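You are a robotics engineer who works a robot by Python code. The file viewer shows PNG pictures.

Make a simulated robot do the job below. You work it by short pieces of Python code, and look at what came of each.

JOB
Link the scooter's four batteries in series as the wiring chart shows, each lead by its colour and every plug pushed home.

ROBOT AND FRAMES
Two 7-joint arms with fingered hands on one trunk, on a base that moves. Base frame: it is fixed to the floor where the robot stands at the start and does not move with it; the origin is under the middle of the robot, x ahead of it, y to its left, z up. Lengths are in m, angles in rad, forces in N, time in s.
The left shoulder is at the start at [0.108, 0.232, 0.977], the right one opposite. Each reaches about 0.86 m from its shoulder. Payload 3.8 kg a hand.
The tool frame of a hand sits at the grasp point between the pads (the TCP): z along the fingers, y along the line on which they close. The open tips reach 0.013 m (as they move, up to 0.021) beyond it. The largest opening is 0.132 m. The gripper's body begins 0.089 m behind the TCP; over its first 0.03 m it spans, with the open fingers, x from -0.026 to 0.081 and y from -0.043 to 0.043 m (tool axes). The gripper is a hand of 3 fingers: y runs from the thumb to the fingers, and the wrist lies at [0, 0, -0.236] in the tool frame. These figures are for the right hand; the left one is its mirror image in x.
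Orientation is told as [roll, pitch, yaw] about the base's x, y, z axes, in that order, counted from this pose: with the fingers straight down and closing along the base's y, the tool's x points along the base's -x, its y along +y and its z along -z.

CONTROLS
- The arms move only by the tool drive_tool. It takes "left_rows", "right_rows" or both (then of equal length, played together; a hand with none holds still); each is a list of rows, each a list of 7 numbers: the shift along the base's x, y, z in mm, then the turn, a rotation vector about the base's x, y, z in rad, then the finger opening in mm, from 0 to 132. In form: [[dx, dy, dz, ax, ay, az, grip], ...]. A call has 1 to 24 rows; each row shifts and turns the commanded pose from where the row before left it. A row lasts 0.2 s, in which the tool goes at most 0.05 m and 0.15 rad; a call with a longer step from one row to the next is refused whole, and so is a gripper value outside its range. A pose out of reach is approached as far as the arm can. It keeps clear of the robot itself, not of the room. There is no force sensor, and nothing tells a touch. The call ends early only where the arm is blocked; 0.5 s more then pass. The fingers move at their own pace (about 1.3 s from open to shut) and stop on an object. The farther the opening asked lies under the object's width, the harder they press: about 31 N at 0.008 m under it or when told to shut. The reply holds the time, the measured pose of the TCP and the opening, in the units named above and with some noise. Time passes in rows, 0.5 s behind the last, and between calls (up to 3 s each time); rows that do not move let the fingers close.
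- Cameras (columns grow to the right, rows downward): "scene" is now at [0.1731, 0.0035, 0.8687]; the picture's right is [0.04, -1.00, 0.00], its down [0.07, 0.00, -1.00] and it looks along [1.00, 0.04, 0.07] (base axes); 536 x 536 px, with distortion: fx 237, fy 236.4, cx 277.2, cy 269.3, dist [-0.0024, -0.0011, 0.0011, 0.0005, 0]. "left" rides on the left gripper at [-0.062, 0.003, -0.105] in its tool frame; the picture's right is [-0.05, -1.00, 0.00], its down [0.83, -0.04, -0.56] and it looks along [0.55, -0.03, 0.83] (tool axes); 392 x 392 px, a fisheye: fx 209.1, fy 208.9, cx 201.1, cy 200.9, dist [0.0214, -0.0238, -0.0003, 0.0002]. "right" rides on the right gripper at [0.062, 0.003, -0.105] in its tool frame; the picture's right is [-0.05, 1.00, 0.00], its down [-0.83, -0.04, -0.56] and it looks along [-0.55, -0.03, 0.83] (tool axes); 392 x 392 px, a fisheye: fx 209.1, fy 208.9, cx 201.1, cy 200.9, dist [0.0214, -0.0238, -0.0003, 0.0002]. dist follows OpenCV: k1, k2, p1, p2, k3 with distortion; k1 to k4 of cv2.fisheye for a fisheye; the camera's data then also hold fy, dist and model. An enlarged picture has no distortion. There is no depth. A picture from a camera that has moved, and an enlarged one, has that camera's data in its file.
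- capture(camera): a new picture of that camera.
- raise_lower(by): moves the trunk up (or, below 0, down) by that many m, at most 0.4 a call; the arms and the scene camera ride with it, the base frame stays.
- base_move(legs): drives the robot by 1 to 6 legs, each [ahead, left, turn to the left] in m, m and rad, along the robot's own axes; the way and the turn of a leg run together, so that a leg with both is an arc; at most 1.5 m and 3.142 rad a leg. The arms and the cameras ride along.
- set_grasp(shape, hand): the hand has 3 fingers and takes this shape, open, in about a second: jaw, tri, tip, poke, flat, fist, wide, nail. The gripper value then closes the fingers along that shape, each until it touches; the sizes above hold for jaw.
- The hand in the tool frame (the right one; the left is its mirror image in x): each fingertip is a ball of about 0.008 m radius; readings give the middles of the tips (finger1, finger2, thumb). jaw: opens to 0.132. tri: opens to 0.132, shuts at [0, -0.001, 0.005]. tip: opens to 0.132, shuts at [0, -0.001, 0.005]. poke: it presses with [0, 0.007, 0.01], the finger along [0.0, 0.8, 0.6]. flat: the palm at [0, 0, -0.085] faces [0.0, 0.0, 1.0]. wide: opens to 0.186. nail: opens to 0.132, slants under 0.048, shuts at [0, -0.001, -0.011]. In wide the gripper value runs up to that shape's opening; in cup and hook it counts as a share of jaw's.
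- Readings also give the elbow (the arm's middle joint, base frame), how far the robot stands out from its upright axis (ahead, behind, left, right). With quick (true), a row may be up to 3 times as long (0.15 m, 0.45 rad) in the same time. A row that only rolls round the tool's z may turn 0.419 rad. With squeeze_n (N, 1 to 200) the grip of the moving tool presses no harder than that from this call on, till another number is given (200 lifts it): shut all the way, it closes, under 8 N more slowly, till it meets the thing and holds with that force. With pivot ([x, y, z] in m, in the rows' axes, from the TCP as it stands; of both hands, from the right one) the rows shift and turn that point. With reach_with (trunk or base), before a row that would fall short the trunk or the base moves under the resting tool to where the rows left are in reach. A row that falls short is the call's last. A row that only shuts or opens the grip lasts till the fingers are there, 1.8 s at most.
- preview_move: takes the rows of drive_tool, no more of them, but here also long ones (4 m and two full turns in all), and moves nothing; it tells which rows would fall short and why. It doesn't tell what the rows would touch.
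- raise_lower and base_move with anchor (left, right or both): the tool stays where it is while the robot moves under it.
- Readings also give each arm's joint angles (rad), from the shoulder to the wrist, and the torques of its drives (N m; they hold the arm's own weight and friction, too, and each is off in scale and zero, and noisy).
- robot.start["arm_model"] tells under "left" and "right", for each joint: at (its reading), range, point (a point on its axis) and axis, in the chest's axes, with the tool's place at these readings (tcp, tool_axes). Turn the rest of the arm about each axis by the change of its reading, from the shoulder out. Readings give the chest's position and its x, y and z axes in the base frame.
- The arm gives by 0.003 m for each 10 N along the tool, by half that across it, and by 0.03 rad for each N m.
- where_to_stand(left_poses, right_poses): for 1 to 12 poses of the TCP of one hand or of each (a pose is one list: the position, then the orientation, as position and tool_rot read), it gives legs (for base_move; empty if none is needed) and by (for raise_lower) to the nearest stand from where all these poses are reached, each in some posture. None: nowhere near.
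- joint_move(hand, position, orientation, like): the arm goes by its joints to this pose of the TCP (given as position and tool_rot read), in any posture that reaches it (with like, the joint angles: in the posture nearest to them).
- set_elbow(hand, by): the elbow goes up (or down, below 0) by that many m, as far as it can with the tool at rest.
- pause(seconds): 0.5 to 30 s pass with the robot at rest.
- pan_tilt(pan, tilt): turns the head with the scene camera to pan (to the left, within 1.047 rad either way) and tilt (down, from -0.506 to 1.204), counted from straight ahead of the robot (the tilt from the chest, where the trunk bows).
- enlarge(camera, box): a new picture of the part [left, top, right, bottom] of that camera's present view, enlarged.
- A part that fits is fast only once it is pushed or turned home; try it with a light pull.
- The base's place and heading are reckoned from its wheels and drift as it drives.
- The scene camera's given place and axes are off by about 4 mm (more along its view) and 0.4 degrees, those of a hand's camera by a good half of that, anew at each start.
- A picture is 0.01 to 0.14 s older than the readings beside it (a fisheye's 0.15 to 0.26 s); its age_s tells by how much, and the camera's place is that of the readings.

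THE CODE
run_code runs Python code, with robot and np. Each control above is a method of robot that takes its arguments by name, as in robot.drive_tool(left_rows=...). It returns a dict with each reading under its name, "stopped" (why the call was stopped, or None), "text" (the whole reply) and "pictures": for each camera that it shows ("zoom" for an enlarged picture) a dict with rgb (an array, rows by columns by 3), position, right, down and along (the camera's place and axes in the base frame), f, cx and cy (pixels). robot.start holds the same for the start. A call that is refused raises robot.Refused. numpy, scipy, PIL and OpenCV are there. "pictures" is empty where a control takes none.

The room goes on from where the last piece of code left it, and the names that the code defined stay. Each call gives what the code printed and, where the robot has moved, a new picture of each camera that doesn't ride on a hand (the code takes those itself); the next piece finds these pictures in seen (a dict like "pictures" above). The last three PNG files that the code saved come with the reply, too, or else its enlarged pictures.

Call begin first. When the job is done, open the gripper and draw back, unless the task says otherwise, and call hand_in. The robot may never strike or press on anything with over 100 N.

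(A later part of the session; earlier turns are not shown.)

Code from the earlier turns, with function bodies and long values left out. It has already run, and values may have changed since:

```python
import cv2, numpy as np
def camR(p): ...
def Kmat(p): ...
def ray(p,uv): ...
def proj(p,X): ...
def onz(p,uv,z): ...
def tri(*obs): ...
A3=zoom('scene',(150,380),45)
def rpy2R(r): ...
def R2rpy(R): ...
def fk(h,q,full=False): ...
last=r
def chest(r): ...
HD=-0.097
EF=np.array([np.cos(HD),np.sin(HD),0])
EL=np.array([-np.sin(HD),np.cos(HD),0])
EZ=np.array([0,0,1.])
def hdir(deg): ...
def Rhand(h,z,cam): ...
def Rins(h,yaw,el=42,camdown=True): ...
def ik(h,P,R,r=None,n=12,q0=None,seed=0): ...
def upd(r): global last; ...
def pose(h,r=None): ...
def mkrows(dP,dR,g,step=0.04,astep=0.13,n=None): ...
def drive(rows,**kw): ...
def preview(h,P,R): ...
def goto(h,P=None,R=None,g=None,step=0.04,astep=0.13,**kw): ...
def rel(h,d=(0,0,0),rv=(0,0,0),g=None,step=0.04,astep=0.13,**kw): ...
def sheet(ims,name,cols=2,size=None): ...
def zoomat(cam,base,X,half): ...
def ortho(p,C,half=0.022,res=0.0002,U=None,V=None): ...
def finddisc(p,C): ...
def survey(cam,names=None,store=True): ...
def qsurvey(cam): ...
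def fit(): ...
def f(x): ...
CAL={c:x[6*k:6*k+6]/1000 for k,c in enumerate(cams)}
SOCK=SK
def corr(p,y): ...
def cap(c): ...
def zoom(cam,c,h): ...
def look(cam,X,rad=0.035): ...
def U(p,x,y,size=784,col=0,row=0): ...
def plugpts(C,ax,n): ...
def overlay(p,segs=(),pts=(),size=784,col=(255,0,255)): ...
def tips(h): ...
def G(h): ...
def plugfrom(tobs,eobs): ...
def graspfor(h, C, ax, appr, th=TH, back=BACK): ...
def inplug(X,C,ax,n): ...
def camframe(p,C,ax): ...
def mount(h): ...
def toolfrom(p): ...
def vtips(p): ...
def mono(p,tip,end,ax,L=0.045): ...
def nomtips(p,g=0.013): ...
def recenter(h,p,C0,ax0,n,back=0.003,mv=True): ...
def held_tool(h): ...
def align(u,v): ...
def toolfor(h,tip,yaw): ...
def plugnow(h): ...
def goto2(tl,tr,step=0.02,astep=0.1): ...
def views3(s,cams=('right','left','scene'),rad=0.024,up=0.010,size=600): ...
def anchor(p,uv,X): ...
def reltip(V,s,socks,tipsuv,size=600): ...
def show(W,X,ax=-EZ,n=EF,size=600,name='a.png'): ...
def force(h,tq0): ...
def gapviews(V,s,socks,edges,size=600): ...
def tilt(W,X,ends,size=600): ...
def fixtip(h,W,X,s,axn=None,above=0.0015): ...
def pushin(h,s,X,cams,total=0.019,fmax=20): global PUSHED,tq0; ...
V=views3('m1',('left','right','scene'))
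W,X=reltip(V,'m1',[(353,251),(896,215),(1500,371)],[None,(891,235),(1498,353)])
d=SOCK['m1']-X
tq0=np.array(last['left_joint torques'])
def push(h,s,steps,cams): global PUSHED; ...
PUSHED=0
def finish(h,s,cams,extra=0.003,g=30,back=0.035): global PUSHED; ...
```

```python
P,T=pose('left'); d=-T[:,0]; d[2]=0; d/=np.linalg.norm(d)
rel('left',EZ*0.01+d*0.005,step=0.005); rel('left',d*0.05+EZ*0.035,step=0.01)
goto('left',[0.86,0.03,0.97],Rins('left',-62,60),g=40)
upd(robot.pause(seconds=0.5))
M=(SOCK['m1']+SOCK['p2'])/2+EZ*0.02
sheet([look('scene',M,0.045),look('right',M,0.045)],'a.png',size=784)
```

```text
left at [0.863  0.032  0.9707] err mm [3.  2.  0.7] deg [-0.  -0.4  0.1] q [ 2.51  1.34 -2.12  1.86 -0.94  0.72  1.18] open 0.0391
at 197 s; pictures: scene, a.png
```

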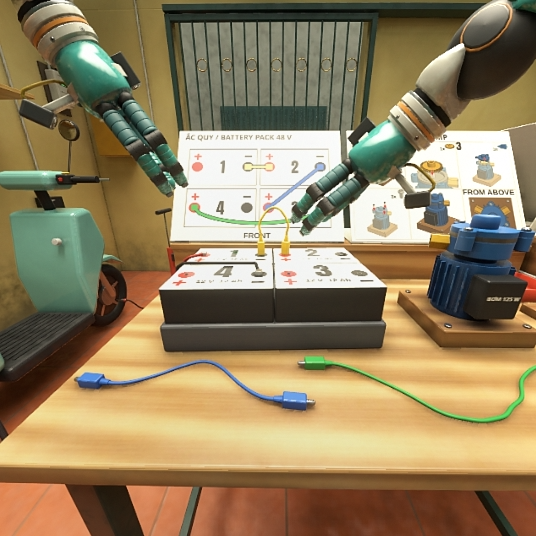

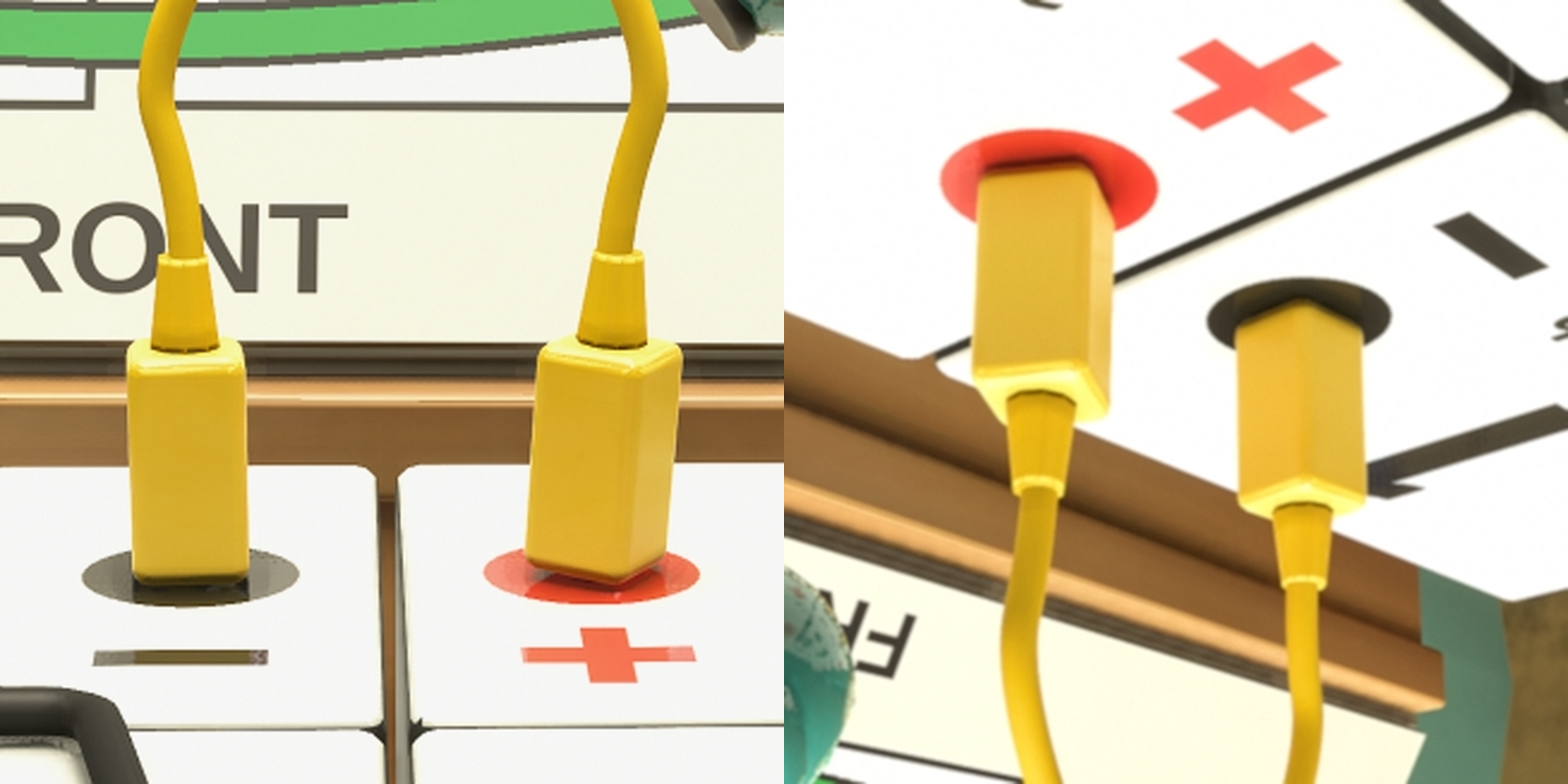

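```python
goto('right',[0.77,-0.30,1.0],Rins('right',70,45),g=45)
r=upd(robot.raise_lower(by=0.078)); print(r['chest position'])
upd(robot.pan_tilt(pan=0,tilt=0.5))
bL=onz(corr(A3,CAL['scene']),(135,123),0.7535); print(bL)
goto('left',[bL[0],bL[1],0.95],Rhand('left',-EZ,EL),g=36)
goto('left',[bL[0],bL[1],0.82]); upd(robot.pause(seconds=0.5))
a=look('left',bL); b=look('scene',bL); sheet([a,b],'a.png',size=784)
```

```text
right at [ 0.7707 -0.2985  1.0009] err mm [0.7 1.5 0.9] deg [ 0.5  0.1 -0.3] q [ 2.53  1.68 -2.16  2.04 -0.7   0.68  0.73] open 0.0454
[0.2862, -0.0641, 1.1816]
[0.7338 0.1123 0.7535]
left at [0.7324 0.1115 0.9489] err mm [-1.4 -0.8 -1.1] deg [-0.  -0.2 -0.1] q [ 1.8   1.23 -1.72  2.   -1.41  1.22  1.08] open 0.035
left at [0.7353 0.1113 0.8216] err mm [ 1.5 -1.   1.6] deg [0.  0.2 0.1] q [ 1.57  1.08 -1.81  1.89 -1.64  1.01  1.14] open 0.035
at 204 s; pictures: scene, a.png
```

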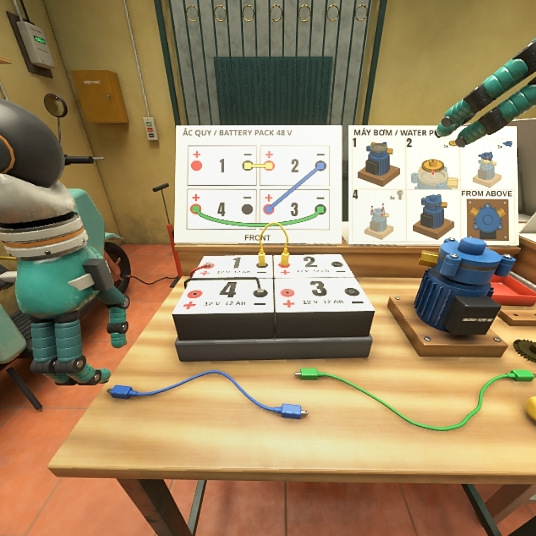

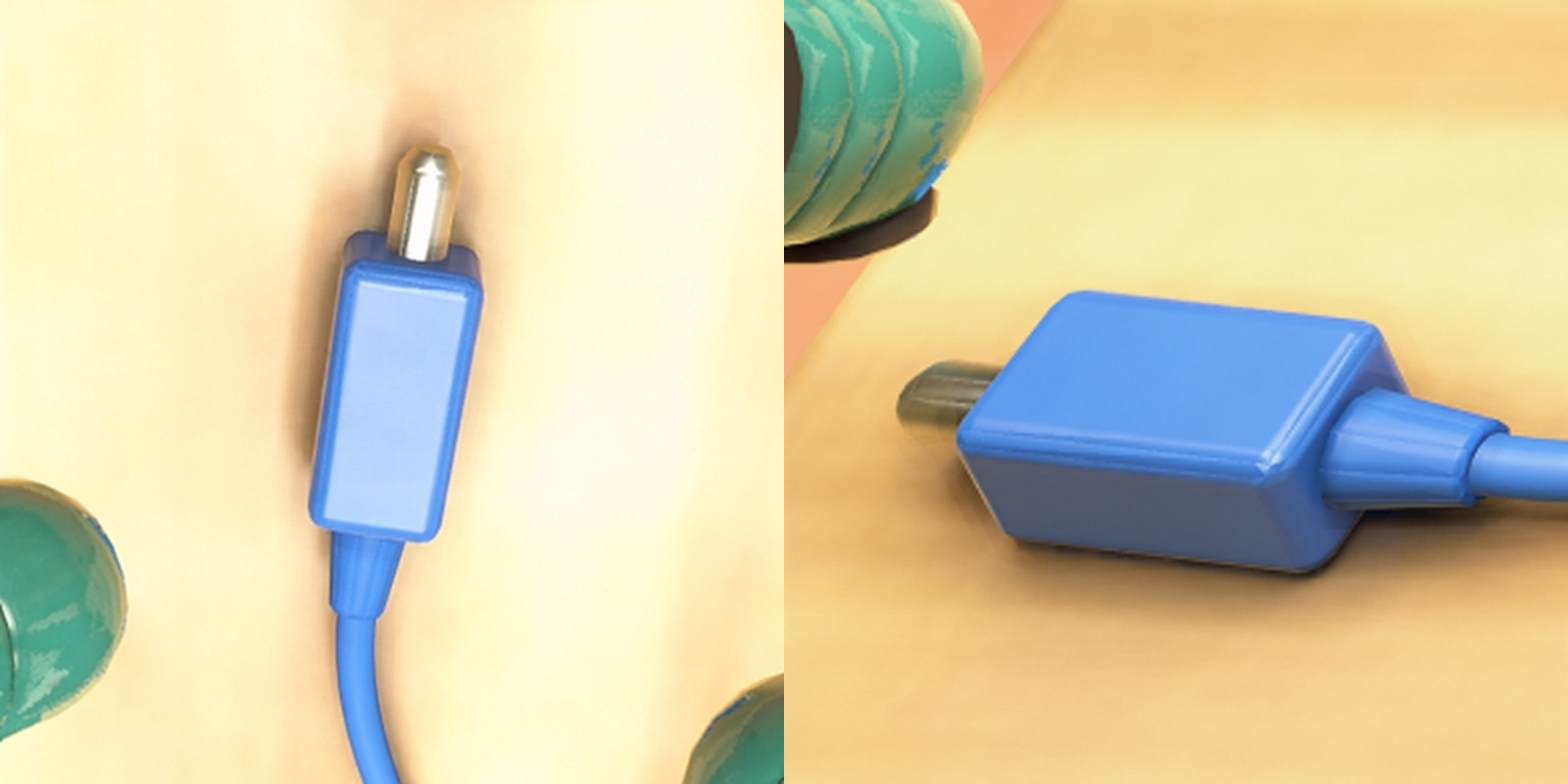

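```python
C,ax=plugfrom([(a,U(a,431,150)),(b,U(b,907,398,col=1))],[(a,U(a,357,611)),(b,U(b,1488,464,col=1))])
ax[2]=0; ax/=np.linalg.norm(ax); C[2]=0.7475; n=np.cross(EZ,ax)
def shiftto(h,P,R,**kw):
    # move by the difference from the hand camera's own pose
    p,T=toolfrom(cap(h)); rel(h,np.array(P)-p,R@T.T,**kw)
P0,T0=toolfrom(a); R=Rhand('left',-EZ,ax)
rel('left',np.r_[C[:2],0.775]-P0,R@T0.T,g=32,step=0.015); rel('left',[0,0,0.7562-0.775],step=0.006); upd(robot.pause(seconds=0.5))
a=look('left',C); b=look('scene',C,0.05); print(inplug(nomtips(a),C,ax,n)); sheet([overlay(p,plugpts(C,ax,n),vtips(a)) for p in (a,b)],'a.png',size=784)
```

```text
tip [0.7383 0.1347 0.7487] [0.1 0.1] end [0.7294 0.0904 0.7481] [0.1 0.1] len 45.2 ax [0.1987 0.98   0.0127]
[[-10.5  12.8   5.2]
 [ 13.5  12.7   5.2]
 [  1.4 -13.3   6.2]]
at 207 s; pictures: scene, a.png
```

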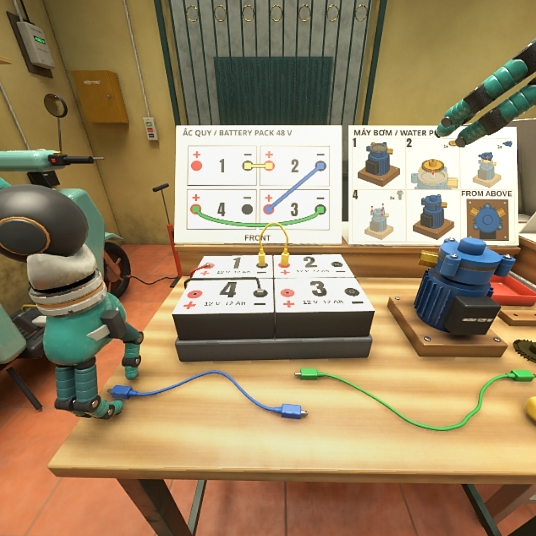

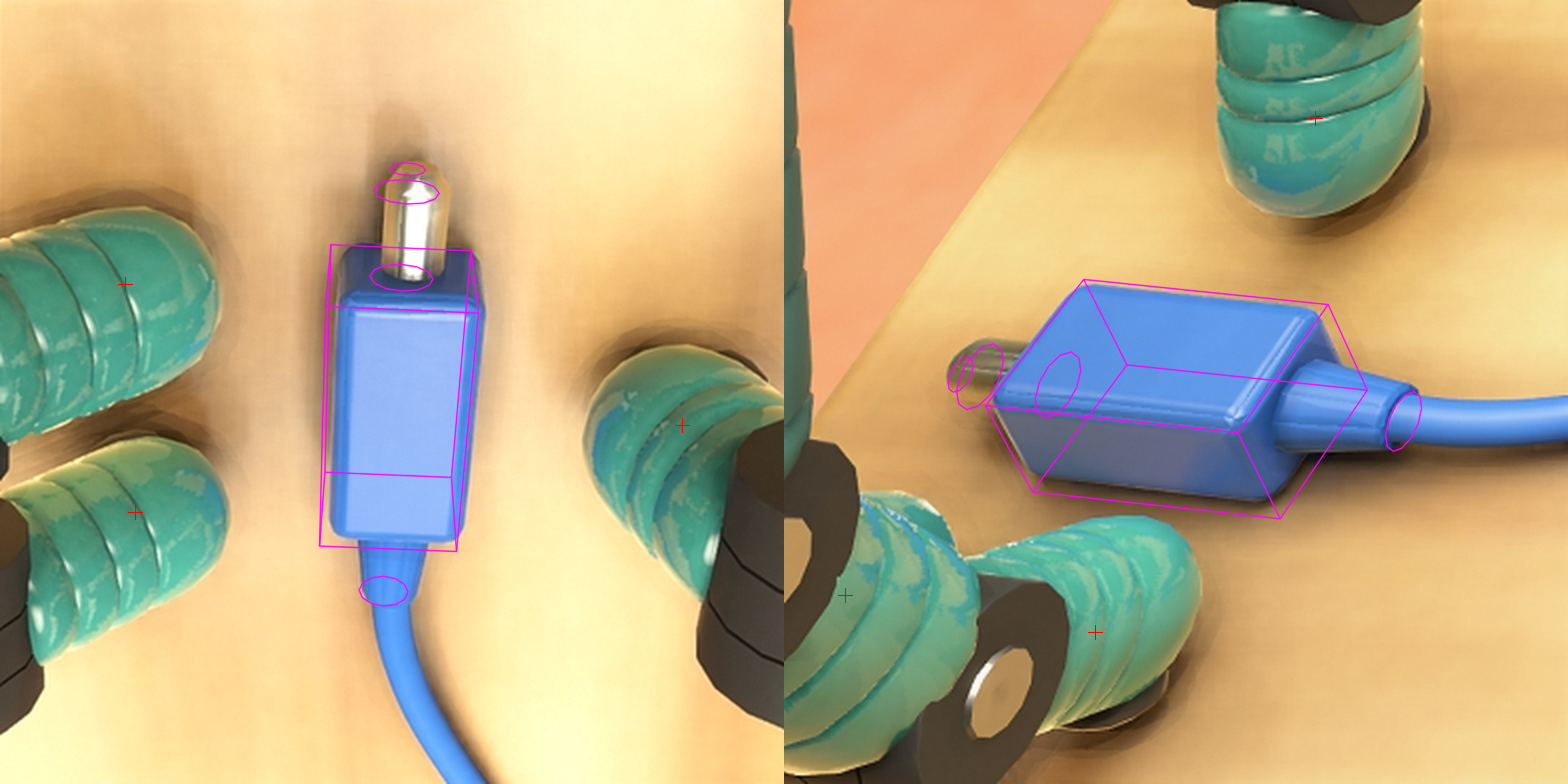

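```python
rel('left',-0.001*ax-0.0012*EZ)
r=rel('left',g=0,squeeze_n=15); print(r['left_opening'],r['left_fingertips'])
r=rel('left',[0,0,0.03],step=0.01); print(r['left_opening'],r['left_fingertips'])
a=look('left',G('left'))
if r['left_opening']>0.007:
    goto('left',[0.715,0.06,0.88],step=0.02)
    goto('left',[0.70,-0.02,0.99],Rhand('left',-EZ,EL),step=0.02)
    goto('left',[0.70,-0.05,1.10],step=0.015)
    goto('left',[0.73,-0.06,1.19],step=0.015)
    upd(robot.pan_tilt(pan=0,tilt=0.3)); upd(robot.pause(seconds=5))
sheet([a,cap('left')],'a.png',size=600)
```

```text
0.0086 [[-0.0127, 0.0126, 0.0051], [0.0123, 0.0108, 0.005], [0.0, -0.0141, 0.0041]]
0.0095 [[-0.0127, 0.0126, 0.0051], [0.0123, 0.0108, 0.005], [-0.0003, -0.0127, 0.0042]]
left at [0.7133 0.0599 0.8795] err mm [-1.7 -0.1 -0.5] deg [0. 0. 0.] q [ 1.7   1.04 -1.76  2.   -1.56  1.12  1.18] open 0.0095
left at [ 0.6999 -0.0201  0.9902] err mm [-0.1 -0.1  0.2] deg [-0.  -0.1 -0.1] q [ 1.91  0.92 -1.61  1.96 -1.32  1.29  1.37] open 0.009
left at [ 0.7013 -0.0503  1.1008] err mm [ 1.3 -0.3  0.8] deg [-0.2 -0.1 -0.1] q [ 2.09  0.88 -1.5   1.8  -1.11  1.47  1.31] open 0.0087
left at [ 0.7313 -0.0596  1.1892] err mm [ 1.3  0.4 -0.8] deg [ 0.   0.1 -0. ] q [ 2.18  0.82 -1.44  1.51 -1.02  1.68  1.17] open 0.0087
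at 224 s; pictures: scene, a.png
```

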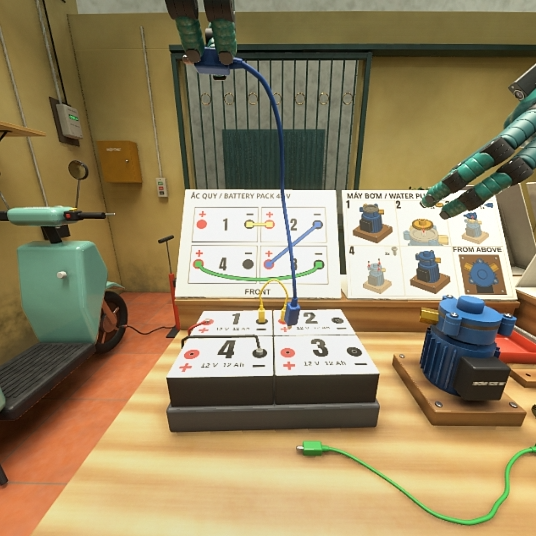

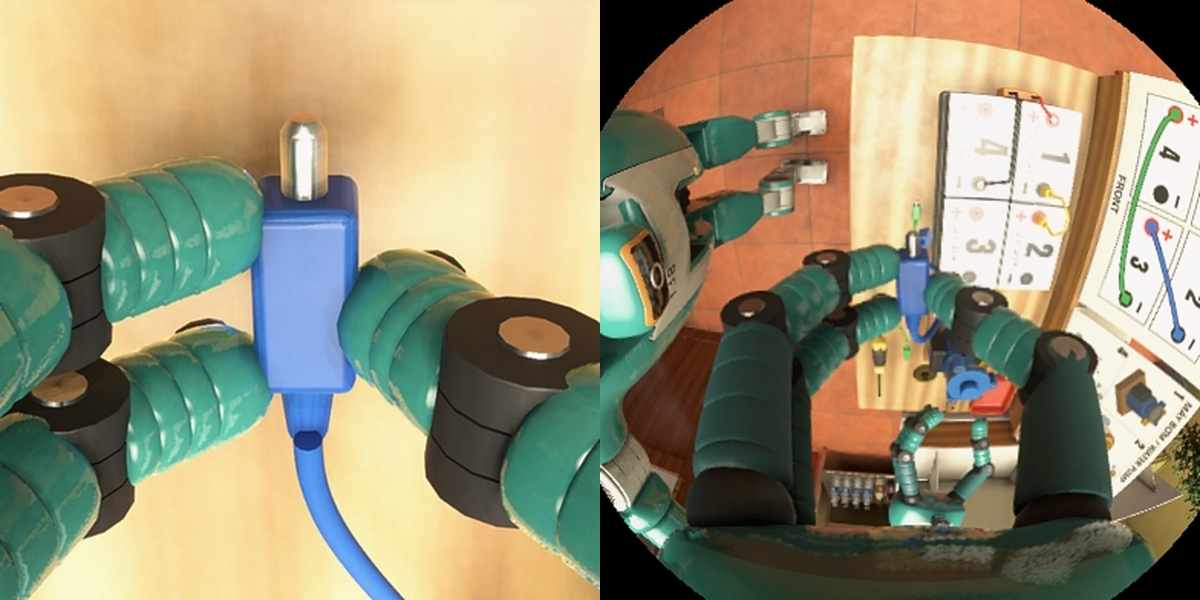

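```python
s=corr(seen['scene'],CAL['scene']); pl=cap('left'); X,e=tri((s,(292,313)),(pl,U(pl,926,240,600,col=1))); print(X,e)
R=Rins('right',85,38); goto('right',X-0.07*R[:,2],R,g=45); upd(robot.pause(seconds=1))
a=look('right',X); b=look('scene',X); sheet([a,b],'a.png',size=784)
```

```text
[ 0.7438 -0.1283  0.9552] [0.0016 0.0016]
right at [ 0.734  -0.1814  0.9995] err mm [0.3 1.1 1.2] deg [ 0.1 -0.   0. ] q [ 1.4   1.25 -1.35  1.92 -0.87  0.64  0.64] open 0.0454
at 227 s; pictures: scene, a.png
```

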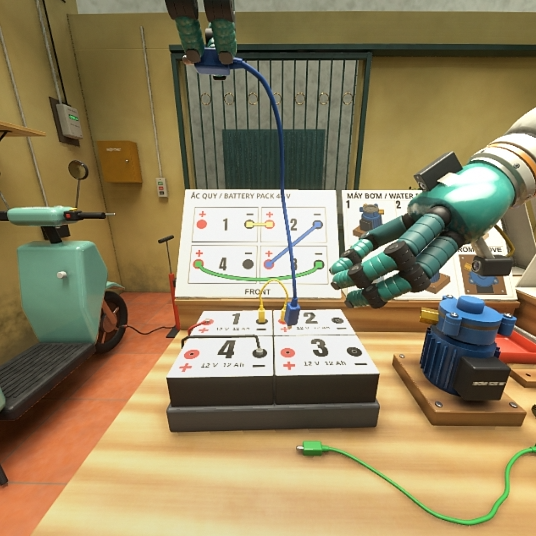

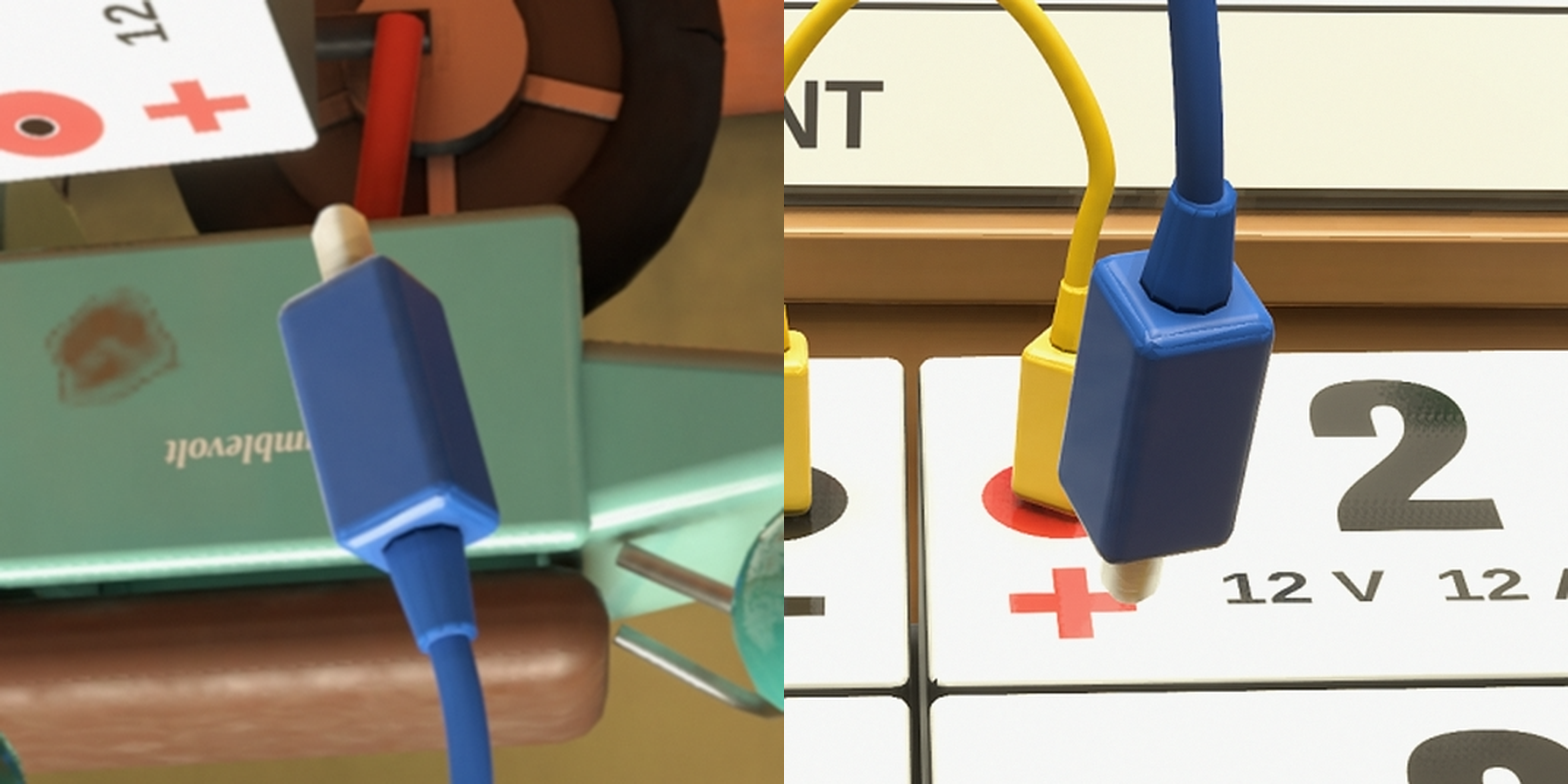

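```python
C,ax=plugfrom([(a,U(a,337,211)),(b,U(b,1128,593,col=1))],[(a,U(a,447,640)),(b,U(b,1203,197,col=1))])
def colmask(p,col):
    r,g,b_=[p['rgb'][...,i].astype(float) for i in range(3)]
    if col=='blue': return (b_-np.maximum(r,g*0.0+r))/(b_+10)+(b_-g)/(b_+10)
    if col=='green': return (g-r)/(g+10)+(g-b_)/(g+10)
def fitroll(views,C,ax,col,thr=0.55):
    best=[]
    e1=EF-ax*(EF@ax); e1/=np.linalg.norm(e1); e2=np.cross(-ax,e1)
    for deg in range(-45,45):
        n=e1*np.cos(np.radians(deg))+e2*np.sin(np.radians(deg)); m=np.cross(ax,n); sc=0
        for p in views:
            M=(colmask(p,col)>thr); rr=0.0013
            P=np.array([C+s*(0.0125-rr)*ax+t*(0.0065-rr)*n+u*(0.0065-rr)*m for s in(1,-1) for t in(1,-1) for u in(1,-1)])
            uv=proj(p,P); rp=rr*p['f']/((C-p['position'])@p['along'])
            im=np.zeros(M.shape,np.uint8); cv2.fillConvexPoly(im,cv2.convexHull((uv*16).astype(np.int32)),1,shift=4)
            k=int(round(rp)); im=cv2.dilate(im,cv2.getStructuringElement(cv2.MORPH_ELLIPSE,(2*k+1,2*k+1)))
            S=cv2.matchTemplate(np.pad(M.astype(np.float32)*2-1,6),im.astype(np.float32),cv2.TM_CCORR).max(); sc+=S/(rp/rr)**2*1e6
        best.append((sc,deg,n))
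    sc,deg,n=max(best,key=lambda t:t[0]); print('roll',deg,[(d,round(s,1)) for s,d,_ in best[::10]]); return n
n=fitroll([a,b],C,ax,'blue')
sheet([overlay(p,plugpts(C,ax,n)) for p in (a,b)],'a.png',size=784)
TH=np.radians(37.5); BACK=0.003
P,R=graspfor('right',C,ax,np.cross(-ax,n),TH,BACK); print(P,R[:,2],preview('right',P,R)['text'])
```

```text
tip [ 0.7487 -0.1246  0.9327] [0.6 0.6] end [ 0.7389 -0.1287  0.9763] [0.9 0.9] len 44.8 ax [ 0.2182  0.0921 -0.9716]
roll -10 [(-45, np.float64(308.1)), (-35, np.float64(316.4)), (-25, np.float64(337.9)), (-15, np.float64(371.9)), (-5, np.float64(374.5)), (5, np.float64(372.5)), (15, np.float64(370.0)), (25, np.float64(338.9)), (35, np.float64(314.2))]
[ 0.7415 -0.131   0.9598] [ 0.3418  0.8121 -0.4729] every row is in reach
right fingertips at the last pose, as now bent (base frame): [[0.715, -0.125, 0.941], [0.714, -0.113, 0.961], [0.773, -0.138, 0.963]]
at 227 s; pictures: scene, a.png
```

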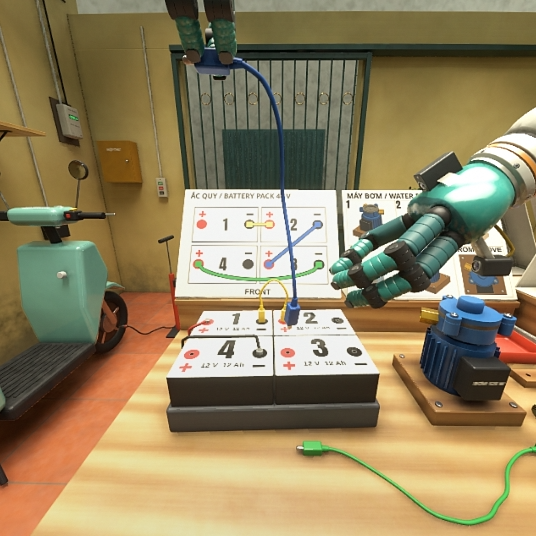

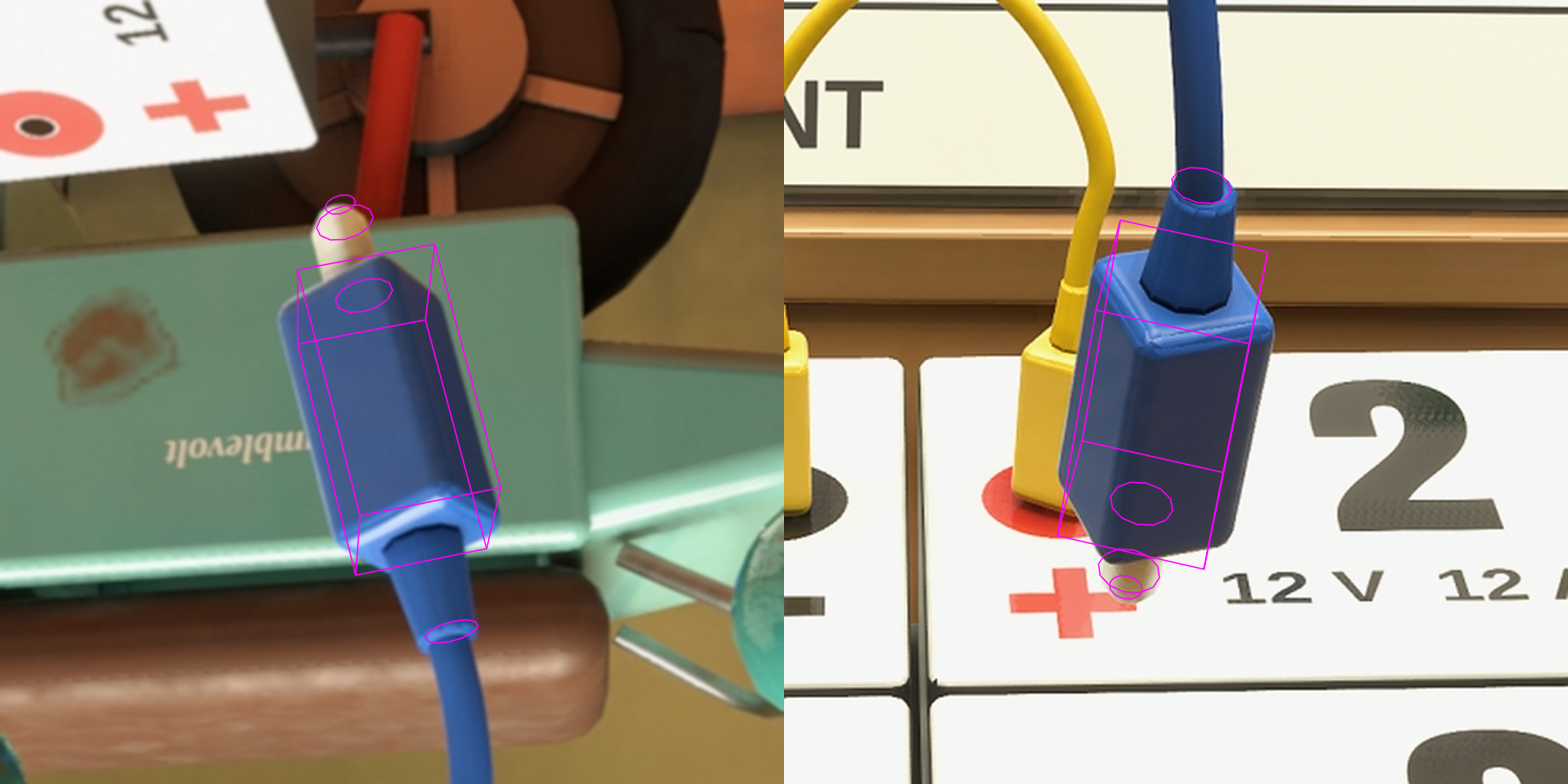

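```python
def rollfrom(p,uv1,uv2,C,ax):
    F=C-0.0115*ax; Q=[]
    for uv in (uv1,uv2):
        o,d=ray(p,uv); Q.append(o+d*((F-o)@ax)/(d@ax))
    e=Q[1]-Q[0]; L=np.linalg.norm(e); e/=L; print('edge',round(L*1000,1),e,'yaw',round(np.degrees(np.arctan2(e[1],e[0])-HD),1)); return e
e=rollfrom(b,U(b,1272,323,col=1),U(b,1143,349,col=1),C,ax)
e2=rollfrom(b,U(b,1143,349,col=1),U(b,1097,266,col=1),C,ax)
e3=rollfrom(a,U(a,440,490),U(a,338,535),C,ax)
n=(np.cross(e,-ax)+e2+e3)/3; n-=ax*(n@ax); n/=np.linalg.norm(n); print(n)
sheet([overlay(p,plugpts(C,ax,n)) for p in (a,b)],'a.png',size=784)
P,R=graspfor('right',C,ax,np.cross(-ax,n),TH,BACK); print(P,R[:,2],preview('right',P,R)['text'])
```

```text
edge 12.3 [-0.3305  0.9437  0.0152] yaw 114.9
edge 11.1 [0.9473 0.2193 0.2335] yaw 18.6
edge 10.7 [0.9489 0.2127 0.2332] yaw 18.2
[0.9393 0.2503 0.2346]
[ 0.7436 -0.1311  0.9602] [-0.0772  0.8207 -0.5662] every row is in reach
right fingertips at the last pose, as now bent (base frame): [[0.719, -0.142, 0.94], [0.71, -0.13, 0.959], [0.773, -0.121, 0.965]]
at 227 s; pictures: scene, a.png
```

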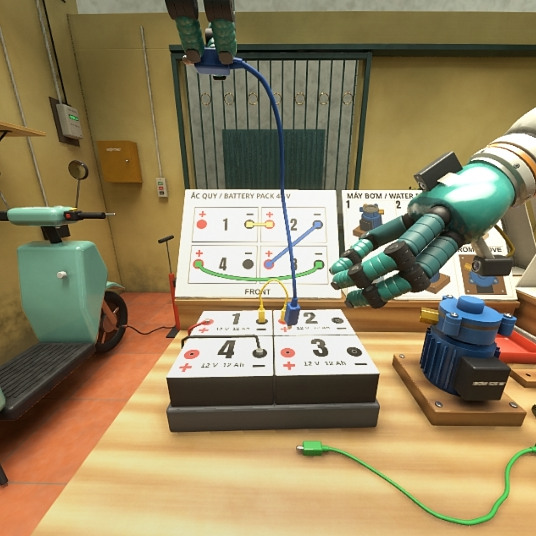

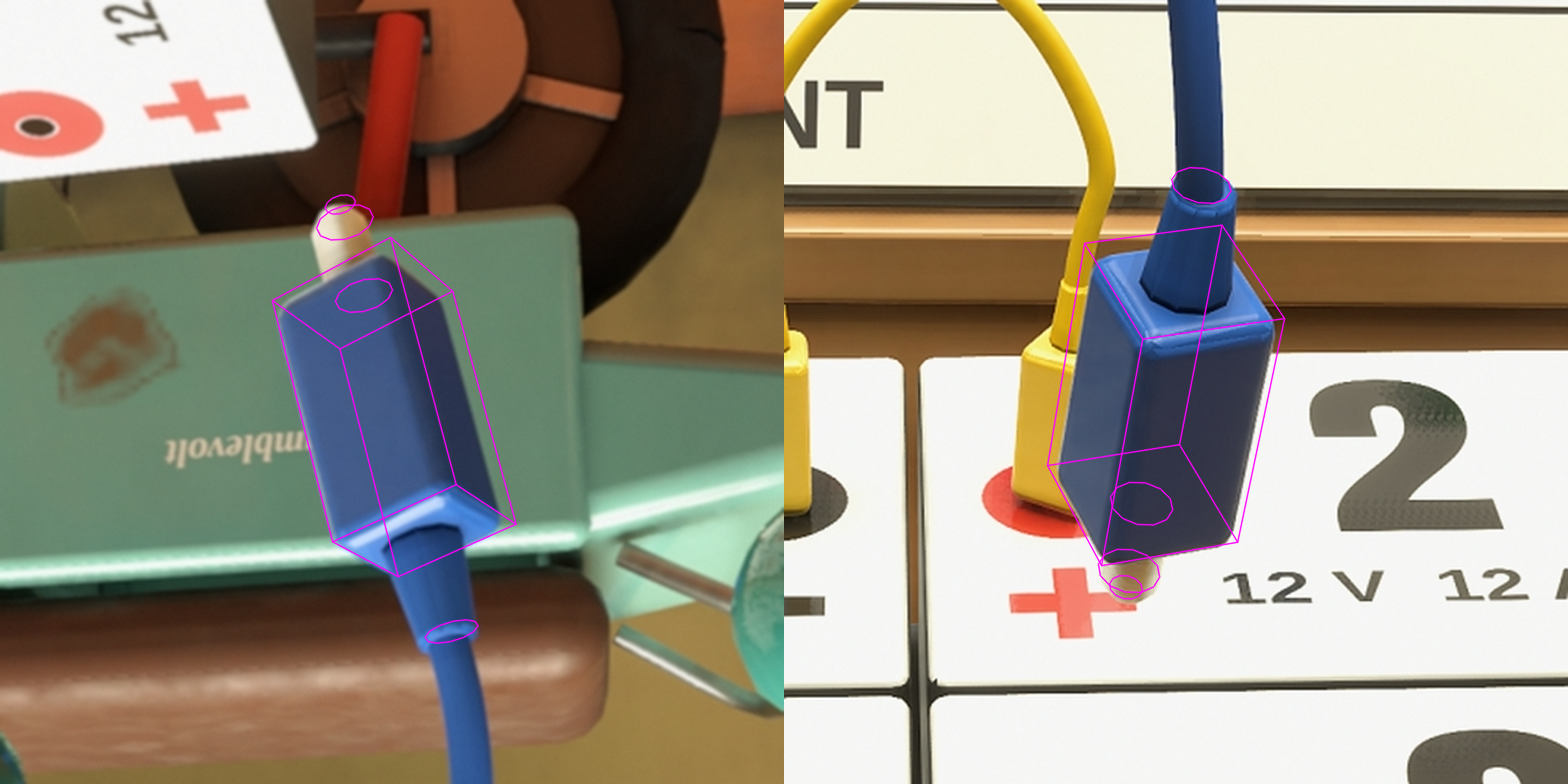

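```python
def approach(h,C,ax,n,appr,a):
    P,R=graspfor(h,C,ax,appr,TH,BACK); P0,T0=toolfrom(a)
    rel(h,P-0.03*R[:,2]-P0,R@T0.T,g=34,step=0.015,astep=0.1); rel(h,0.03*R[:,2],step=0.008); upd(robot.pause(seconds=1))
    a=look(h,C); b=look('scene',C,0.045); print(inplug(nomtips(a),C,ax,n),np.round(last[h+'_joint angles'],2))
    sheet([overlay(p,plugpts(C,ax,n),vtips(a)) for p in (a,b)],'a.png',size=784); return a,b
a,b=approach('right',C,ax,n,np.cross(-ax,n),a)
```

```text
[[  8.3 -14.6   8. ]
 [-10.7 -14.5  -6.7]
 [ -1.6  11.4   1.4]] [ 1.27  0.96 -1.22  1.63 -0.82  0.9   0.05]
at 231 s; pictures: scene, a.png
```

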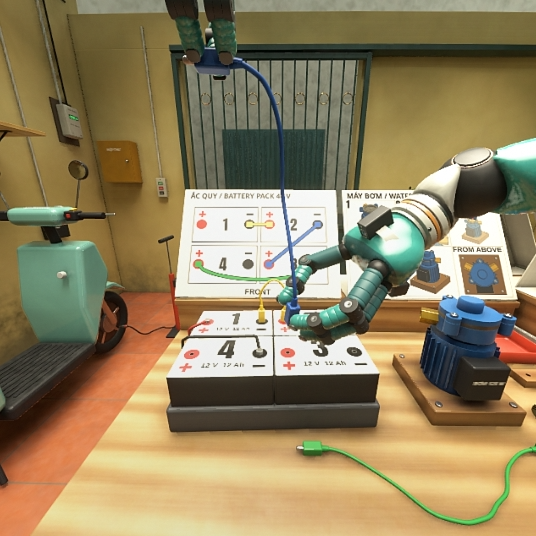

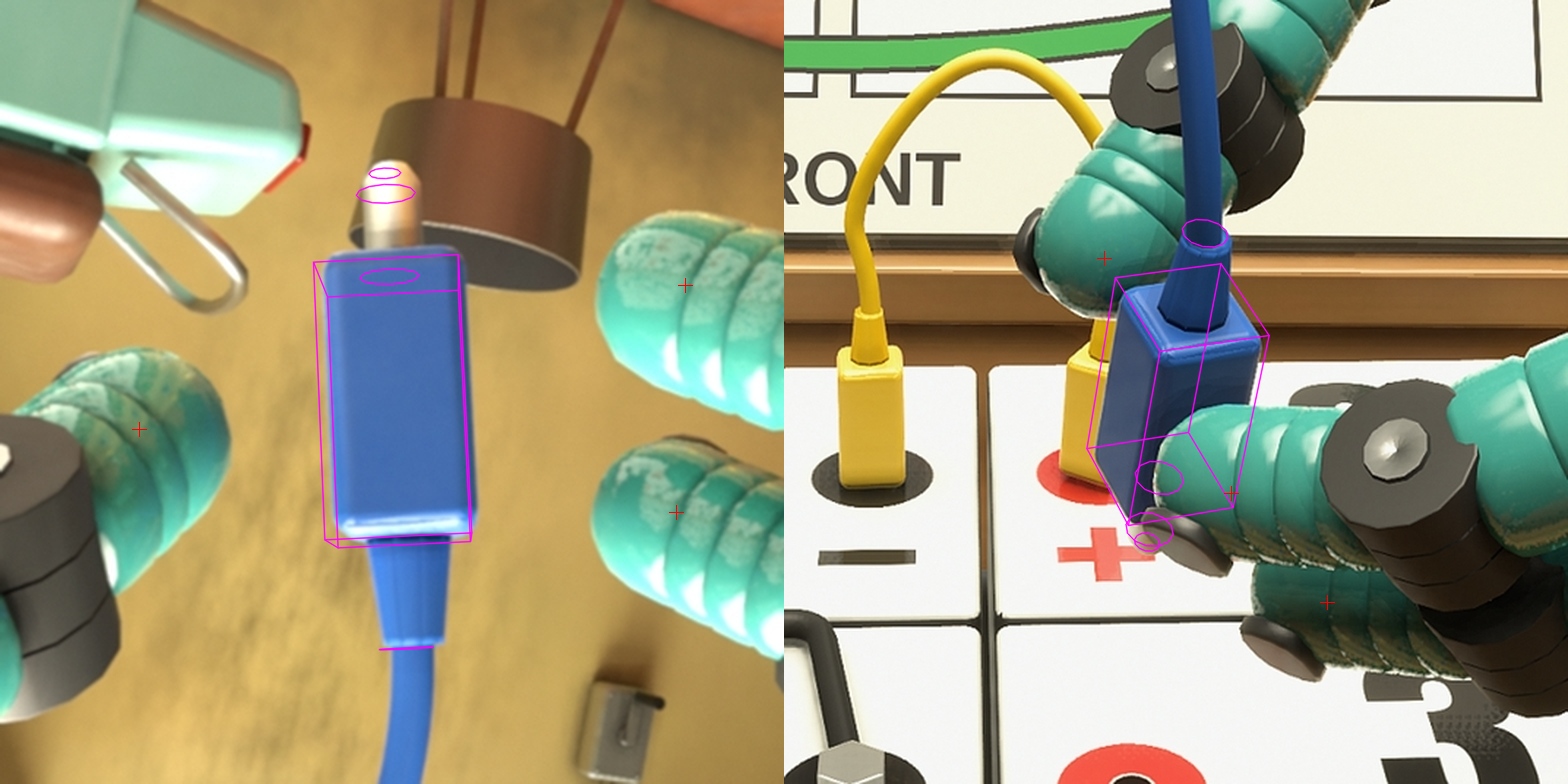

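```python
def refine(h,a,tip,end,b,endb,ax,n):
    C0,ax0=mono(a,tip,end,ax); E,e=tri((a,end),(b,endb)); o,d=ray(a,end); dd=(E-(C0-0.0225*ax0))@d
    print('depth diff tri-mono mm',round(dd*1000,2)); C0=C0+0.5*dd*d; print(inplug(nomtips(a),C0,ax0,n)); return C0,ax0
C0,ax0=refine('right',a,U(a,391,165),U(a,414,643),b,U(b,1206,240,col=1),ax,n)
recenter('right',a,C0,ax0,n,BACK)
def closeon(h,C0,ax0,n,sq=17):
    a0=look(h,C0); rel(h,g=18); rel(h,g=0,squeeze_n=sq); a1=look(h,C0); upd(robot.pause(seconds=3)); print(last[h+'_opening'],last[h+'_fingertips'])
    a=look(h,C0); b=look('scene',C0,0.045)
    sheet([overlay(p,plugpts(C0,ax0,n),vtips(a) if p is not a0 else ()) for p in (a,b,a0,a1)],'a.png',size=784); return a,b
a,b=closeon('right',C0,ax0,n)
```

```text
depth diff tri-mono mm 0.99
[[  7.8 -13.9   7.6]
 [-11.1 -13.7  -7.1]
 [ -2.   12.2   1. ]]
shift mm [0.4 0.3 1.6]
0.0116 [[0.0119, 0.0112, 0.0039], [-0.0121, 0.0122, 0.0047], [0.0, -0.0104, 0.0018]]
at 237 s; pictures: scene, a.png
```

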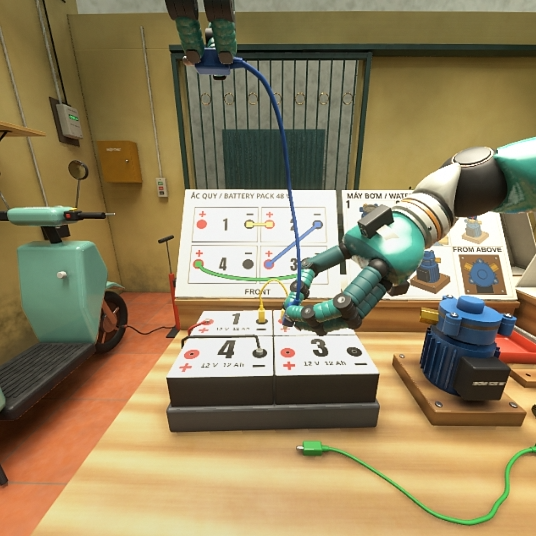

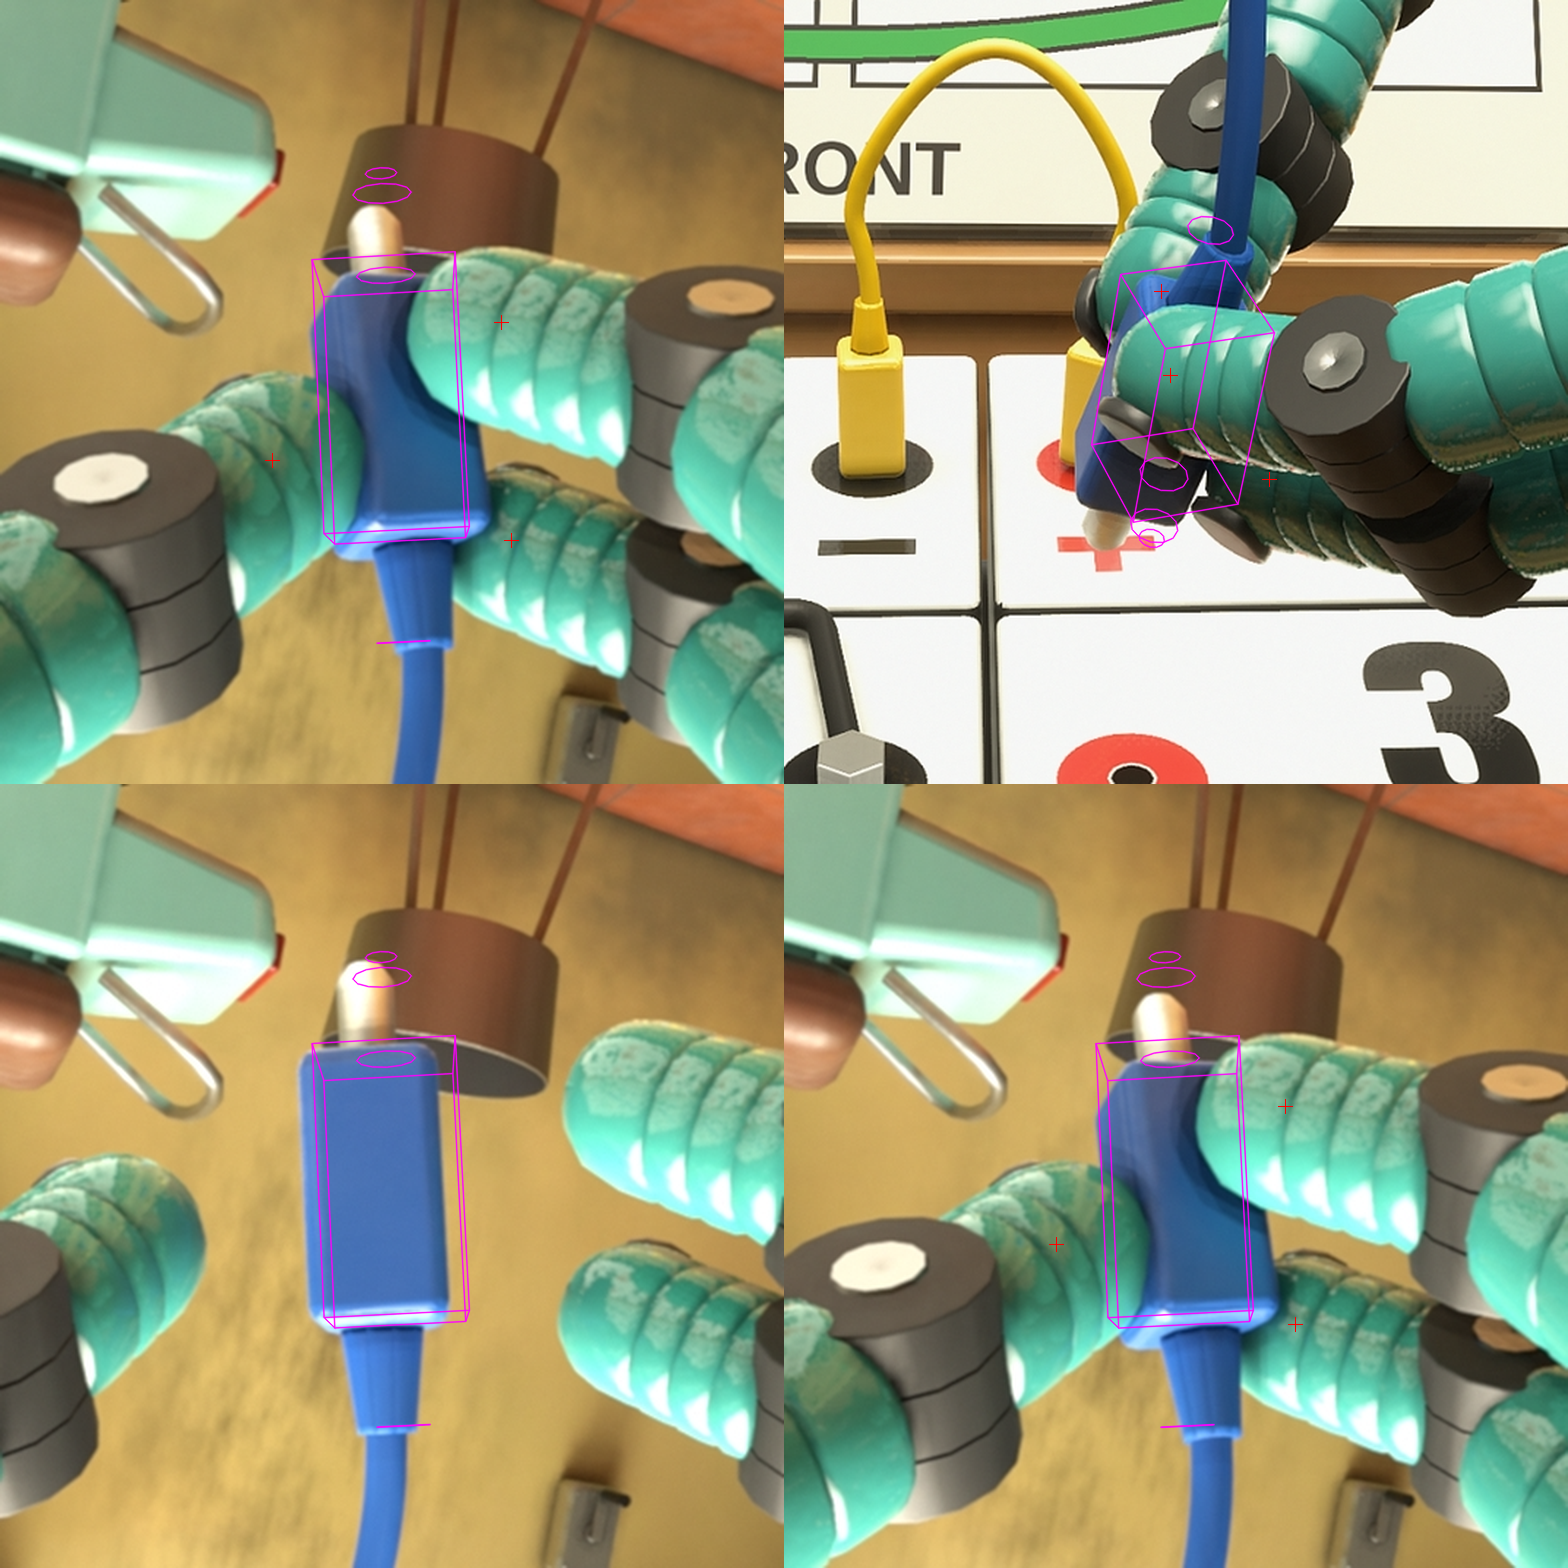

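```python
for h,s,yaws in [('right','m2',[25,40]),('right','m3',[30,50]),('left','p3',[-30,-50]),('left','p4',[-30,-60])]:
    for y in yaws:
      for cd in [True,False]:
        R=Rins(h,y,20,cd); P=SOCK[s]+[0,0,0.02]
        o=ik(h,P,R,n=4,q0=last[h+'_joint angles'])
        print(h,s,y,cd,[(round(float(m),2),q.round(2),e.round(2)) for m,q,e in o[:1]], preview(h,P,R)['text'].split('\n')[0][:230])
```

```text
right m2 25 True [(0.93, array([ 0.85,  0.81, -1.05,  1.59, -0.17, -0.46, -0.23]), array([ 0.49, -0.51,  1.02]))] every row is in reach
right m2 25 False [(0.6, array([ 1.39,  0.86, -1.88,  1.59, -0.54, -0.67, -2.4 ]), array([ 0.56, -0.49,  1.14]))] every row is in reach
right m2 40 True [(1.06, array([ 1.  ,  0.9 , -1.25,  1.45, -0.78, -0.09,  0.47]), array([ 0.51, -0.53,  1.06]))] every row is in reach
right m2 40 False [(0.92, array([ 1.24,  0.93, -1.64,  1.45, -1.22, -0.29, -2.  ]), array([ 0.54, -0.52,  1.11]))] every row is in reach
right m3 30 True [(0.6, array([ 0.36,  0.69, -0.57,  1.92,  0.24, -0.51, -1.08]), array([ 0.37, -0.5 ,  0.93]))] every row is in reach
right m3 30 False [(0.57, array([ 1.38,  1.  , -1.99,  1.93, -0.66, -0.84, -2.43]), array([ 0.54, -0.53,  1.15]))] every row is in reach
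right m3 50 True [(0.77, array([ 0.78,  1.06, -1.11,  1.74, -0.51,  0.01,  0.04]), array([ 0.44, -0.57,  1.06]))] every row is in reach
right m3 50 False [(0.77, array([ 1.22,  1.11, -1.74,  1.74, -1.48, -0.36, -1.87]), array([ 0.5 , -0.56,  1.14]))] every row is in reach
left p3 -30 True [(0.69, array([ 0.5 ,  0.38, -0.74,  1.82, -0.11, -0.71, -0.9 ]), array([0.49, 0.24, 0.9 ]))] every row is in reach
left p3 -30 False [(0.07, array([ 1.21,  0.69, -1.64,  1.84,  2.79,  0.94,  0.26]), array([0.64, 0.26, 1.07]))] left hand would fall short: row 15, 16, 17, 18 (row 15: joint 5 at its end (1 is at the shoulder); short by 0.007 m and 0.052 rad; another posture of the arm reaches the last pose; with reach_with the robot looks for a place from 
left p3 -50 True [(0.78, array([ 0.86,  0.74, -1.13,  1.73,  0.1 , -0.3 , -0.64]), array([0.58, 0.31, 1.01]))] every row is in reach
left p3 -50 False [(0.54, array([ 0.42,  0.24, -0.38,  1.71, -2.32,  0.72, -2.06]), array([0.46, 0.22, 0.88]))] left hand would fall short: row 15, 16, 17, 18, 19, 20 (row 15: joint 5 at its end (1 is at the shoulder); short by 0.013 m and 0.105 rad; another posture of the arm reaches the last pose; with reach_with the robot looks for a pla
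left p4 -30 True [(0.55, array([ 1.09,  1.1 , -1.63,  1.96, -0.62, -0.7 ,  0.45]), array([0.58, 0.38, 1.11]))] every row is in reach
left p4 -30 False [(0.41, array([ 1.37,  1.04, -1.99,  1.96,  2.45,  0.84,  0.72]), array([0.62, 0.35, 1.16]))] left hand would fall short: row 14, 15, 16, 17, 18 (row 14: joint 5 at its end (1 is at the shoulder); short by 0.02 m and 0.122 rad; another posture of the arm reaches the last pose; with reach_with the robot looks for a place fr
left p4 -60 True [(0.86, array([ 1.2 ,  1.13, -1.7 ,  1.63,  0.85,  0.4 , -1.14]), array([0.59, 0.38, 1.14]))] every row is in reach
left p4 -60 False [(0.73, array([ 1.28,  1.12, -1.83,  1.63,  0.99,  0.45,  1.9 ]), array([0.6 , 0.37, 1.15]))] every row is in reach
at 237 s; pictures: scene
```

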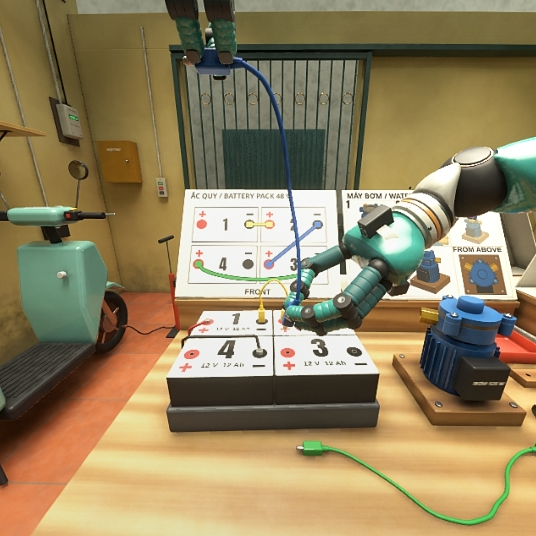

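```python
rel('right',g=36); upd(robot.pause(seconds=2))
TH=np.radians(21); BACK=0.006
a=look('right',C0); P0,T0=toolfrom(a); P,R=graspfor('right',C0,ax0,np.cross(-ax0,n),TH,BACK)
rel('right',P-P0,R@T0.T,step=0.003,astep=0.05); upd(robot.pause(seconds=3))
a=look('right',C0); b=look('scene',C0,0.045); print(inplug(nomtips(a),C0,ax0,n),np.round(last['right_joint angles'],2))
sheet([overlay(p,plugpts(C0,ax0,n),vtips(a)) for p in (a,b)],'a.png',size=784)
```

```text
[[  5.5 -13.3   4.2]
 [-16.9 -13.3  -4.4]
 [ -6.1  12.7   0.9]] [ 1.09  0.87 -1.05  1.44 -0.6   1.07 -0.23]
at 246 s; pictures: scene, a.png
```

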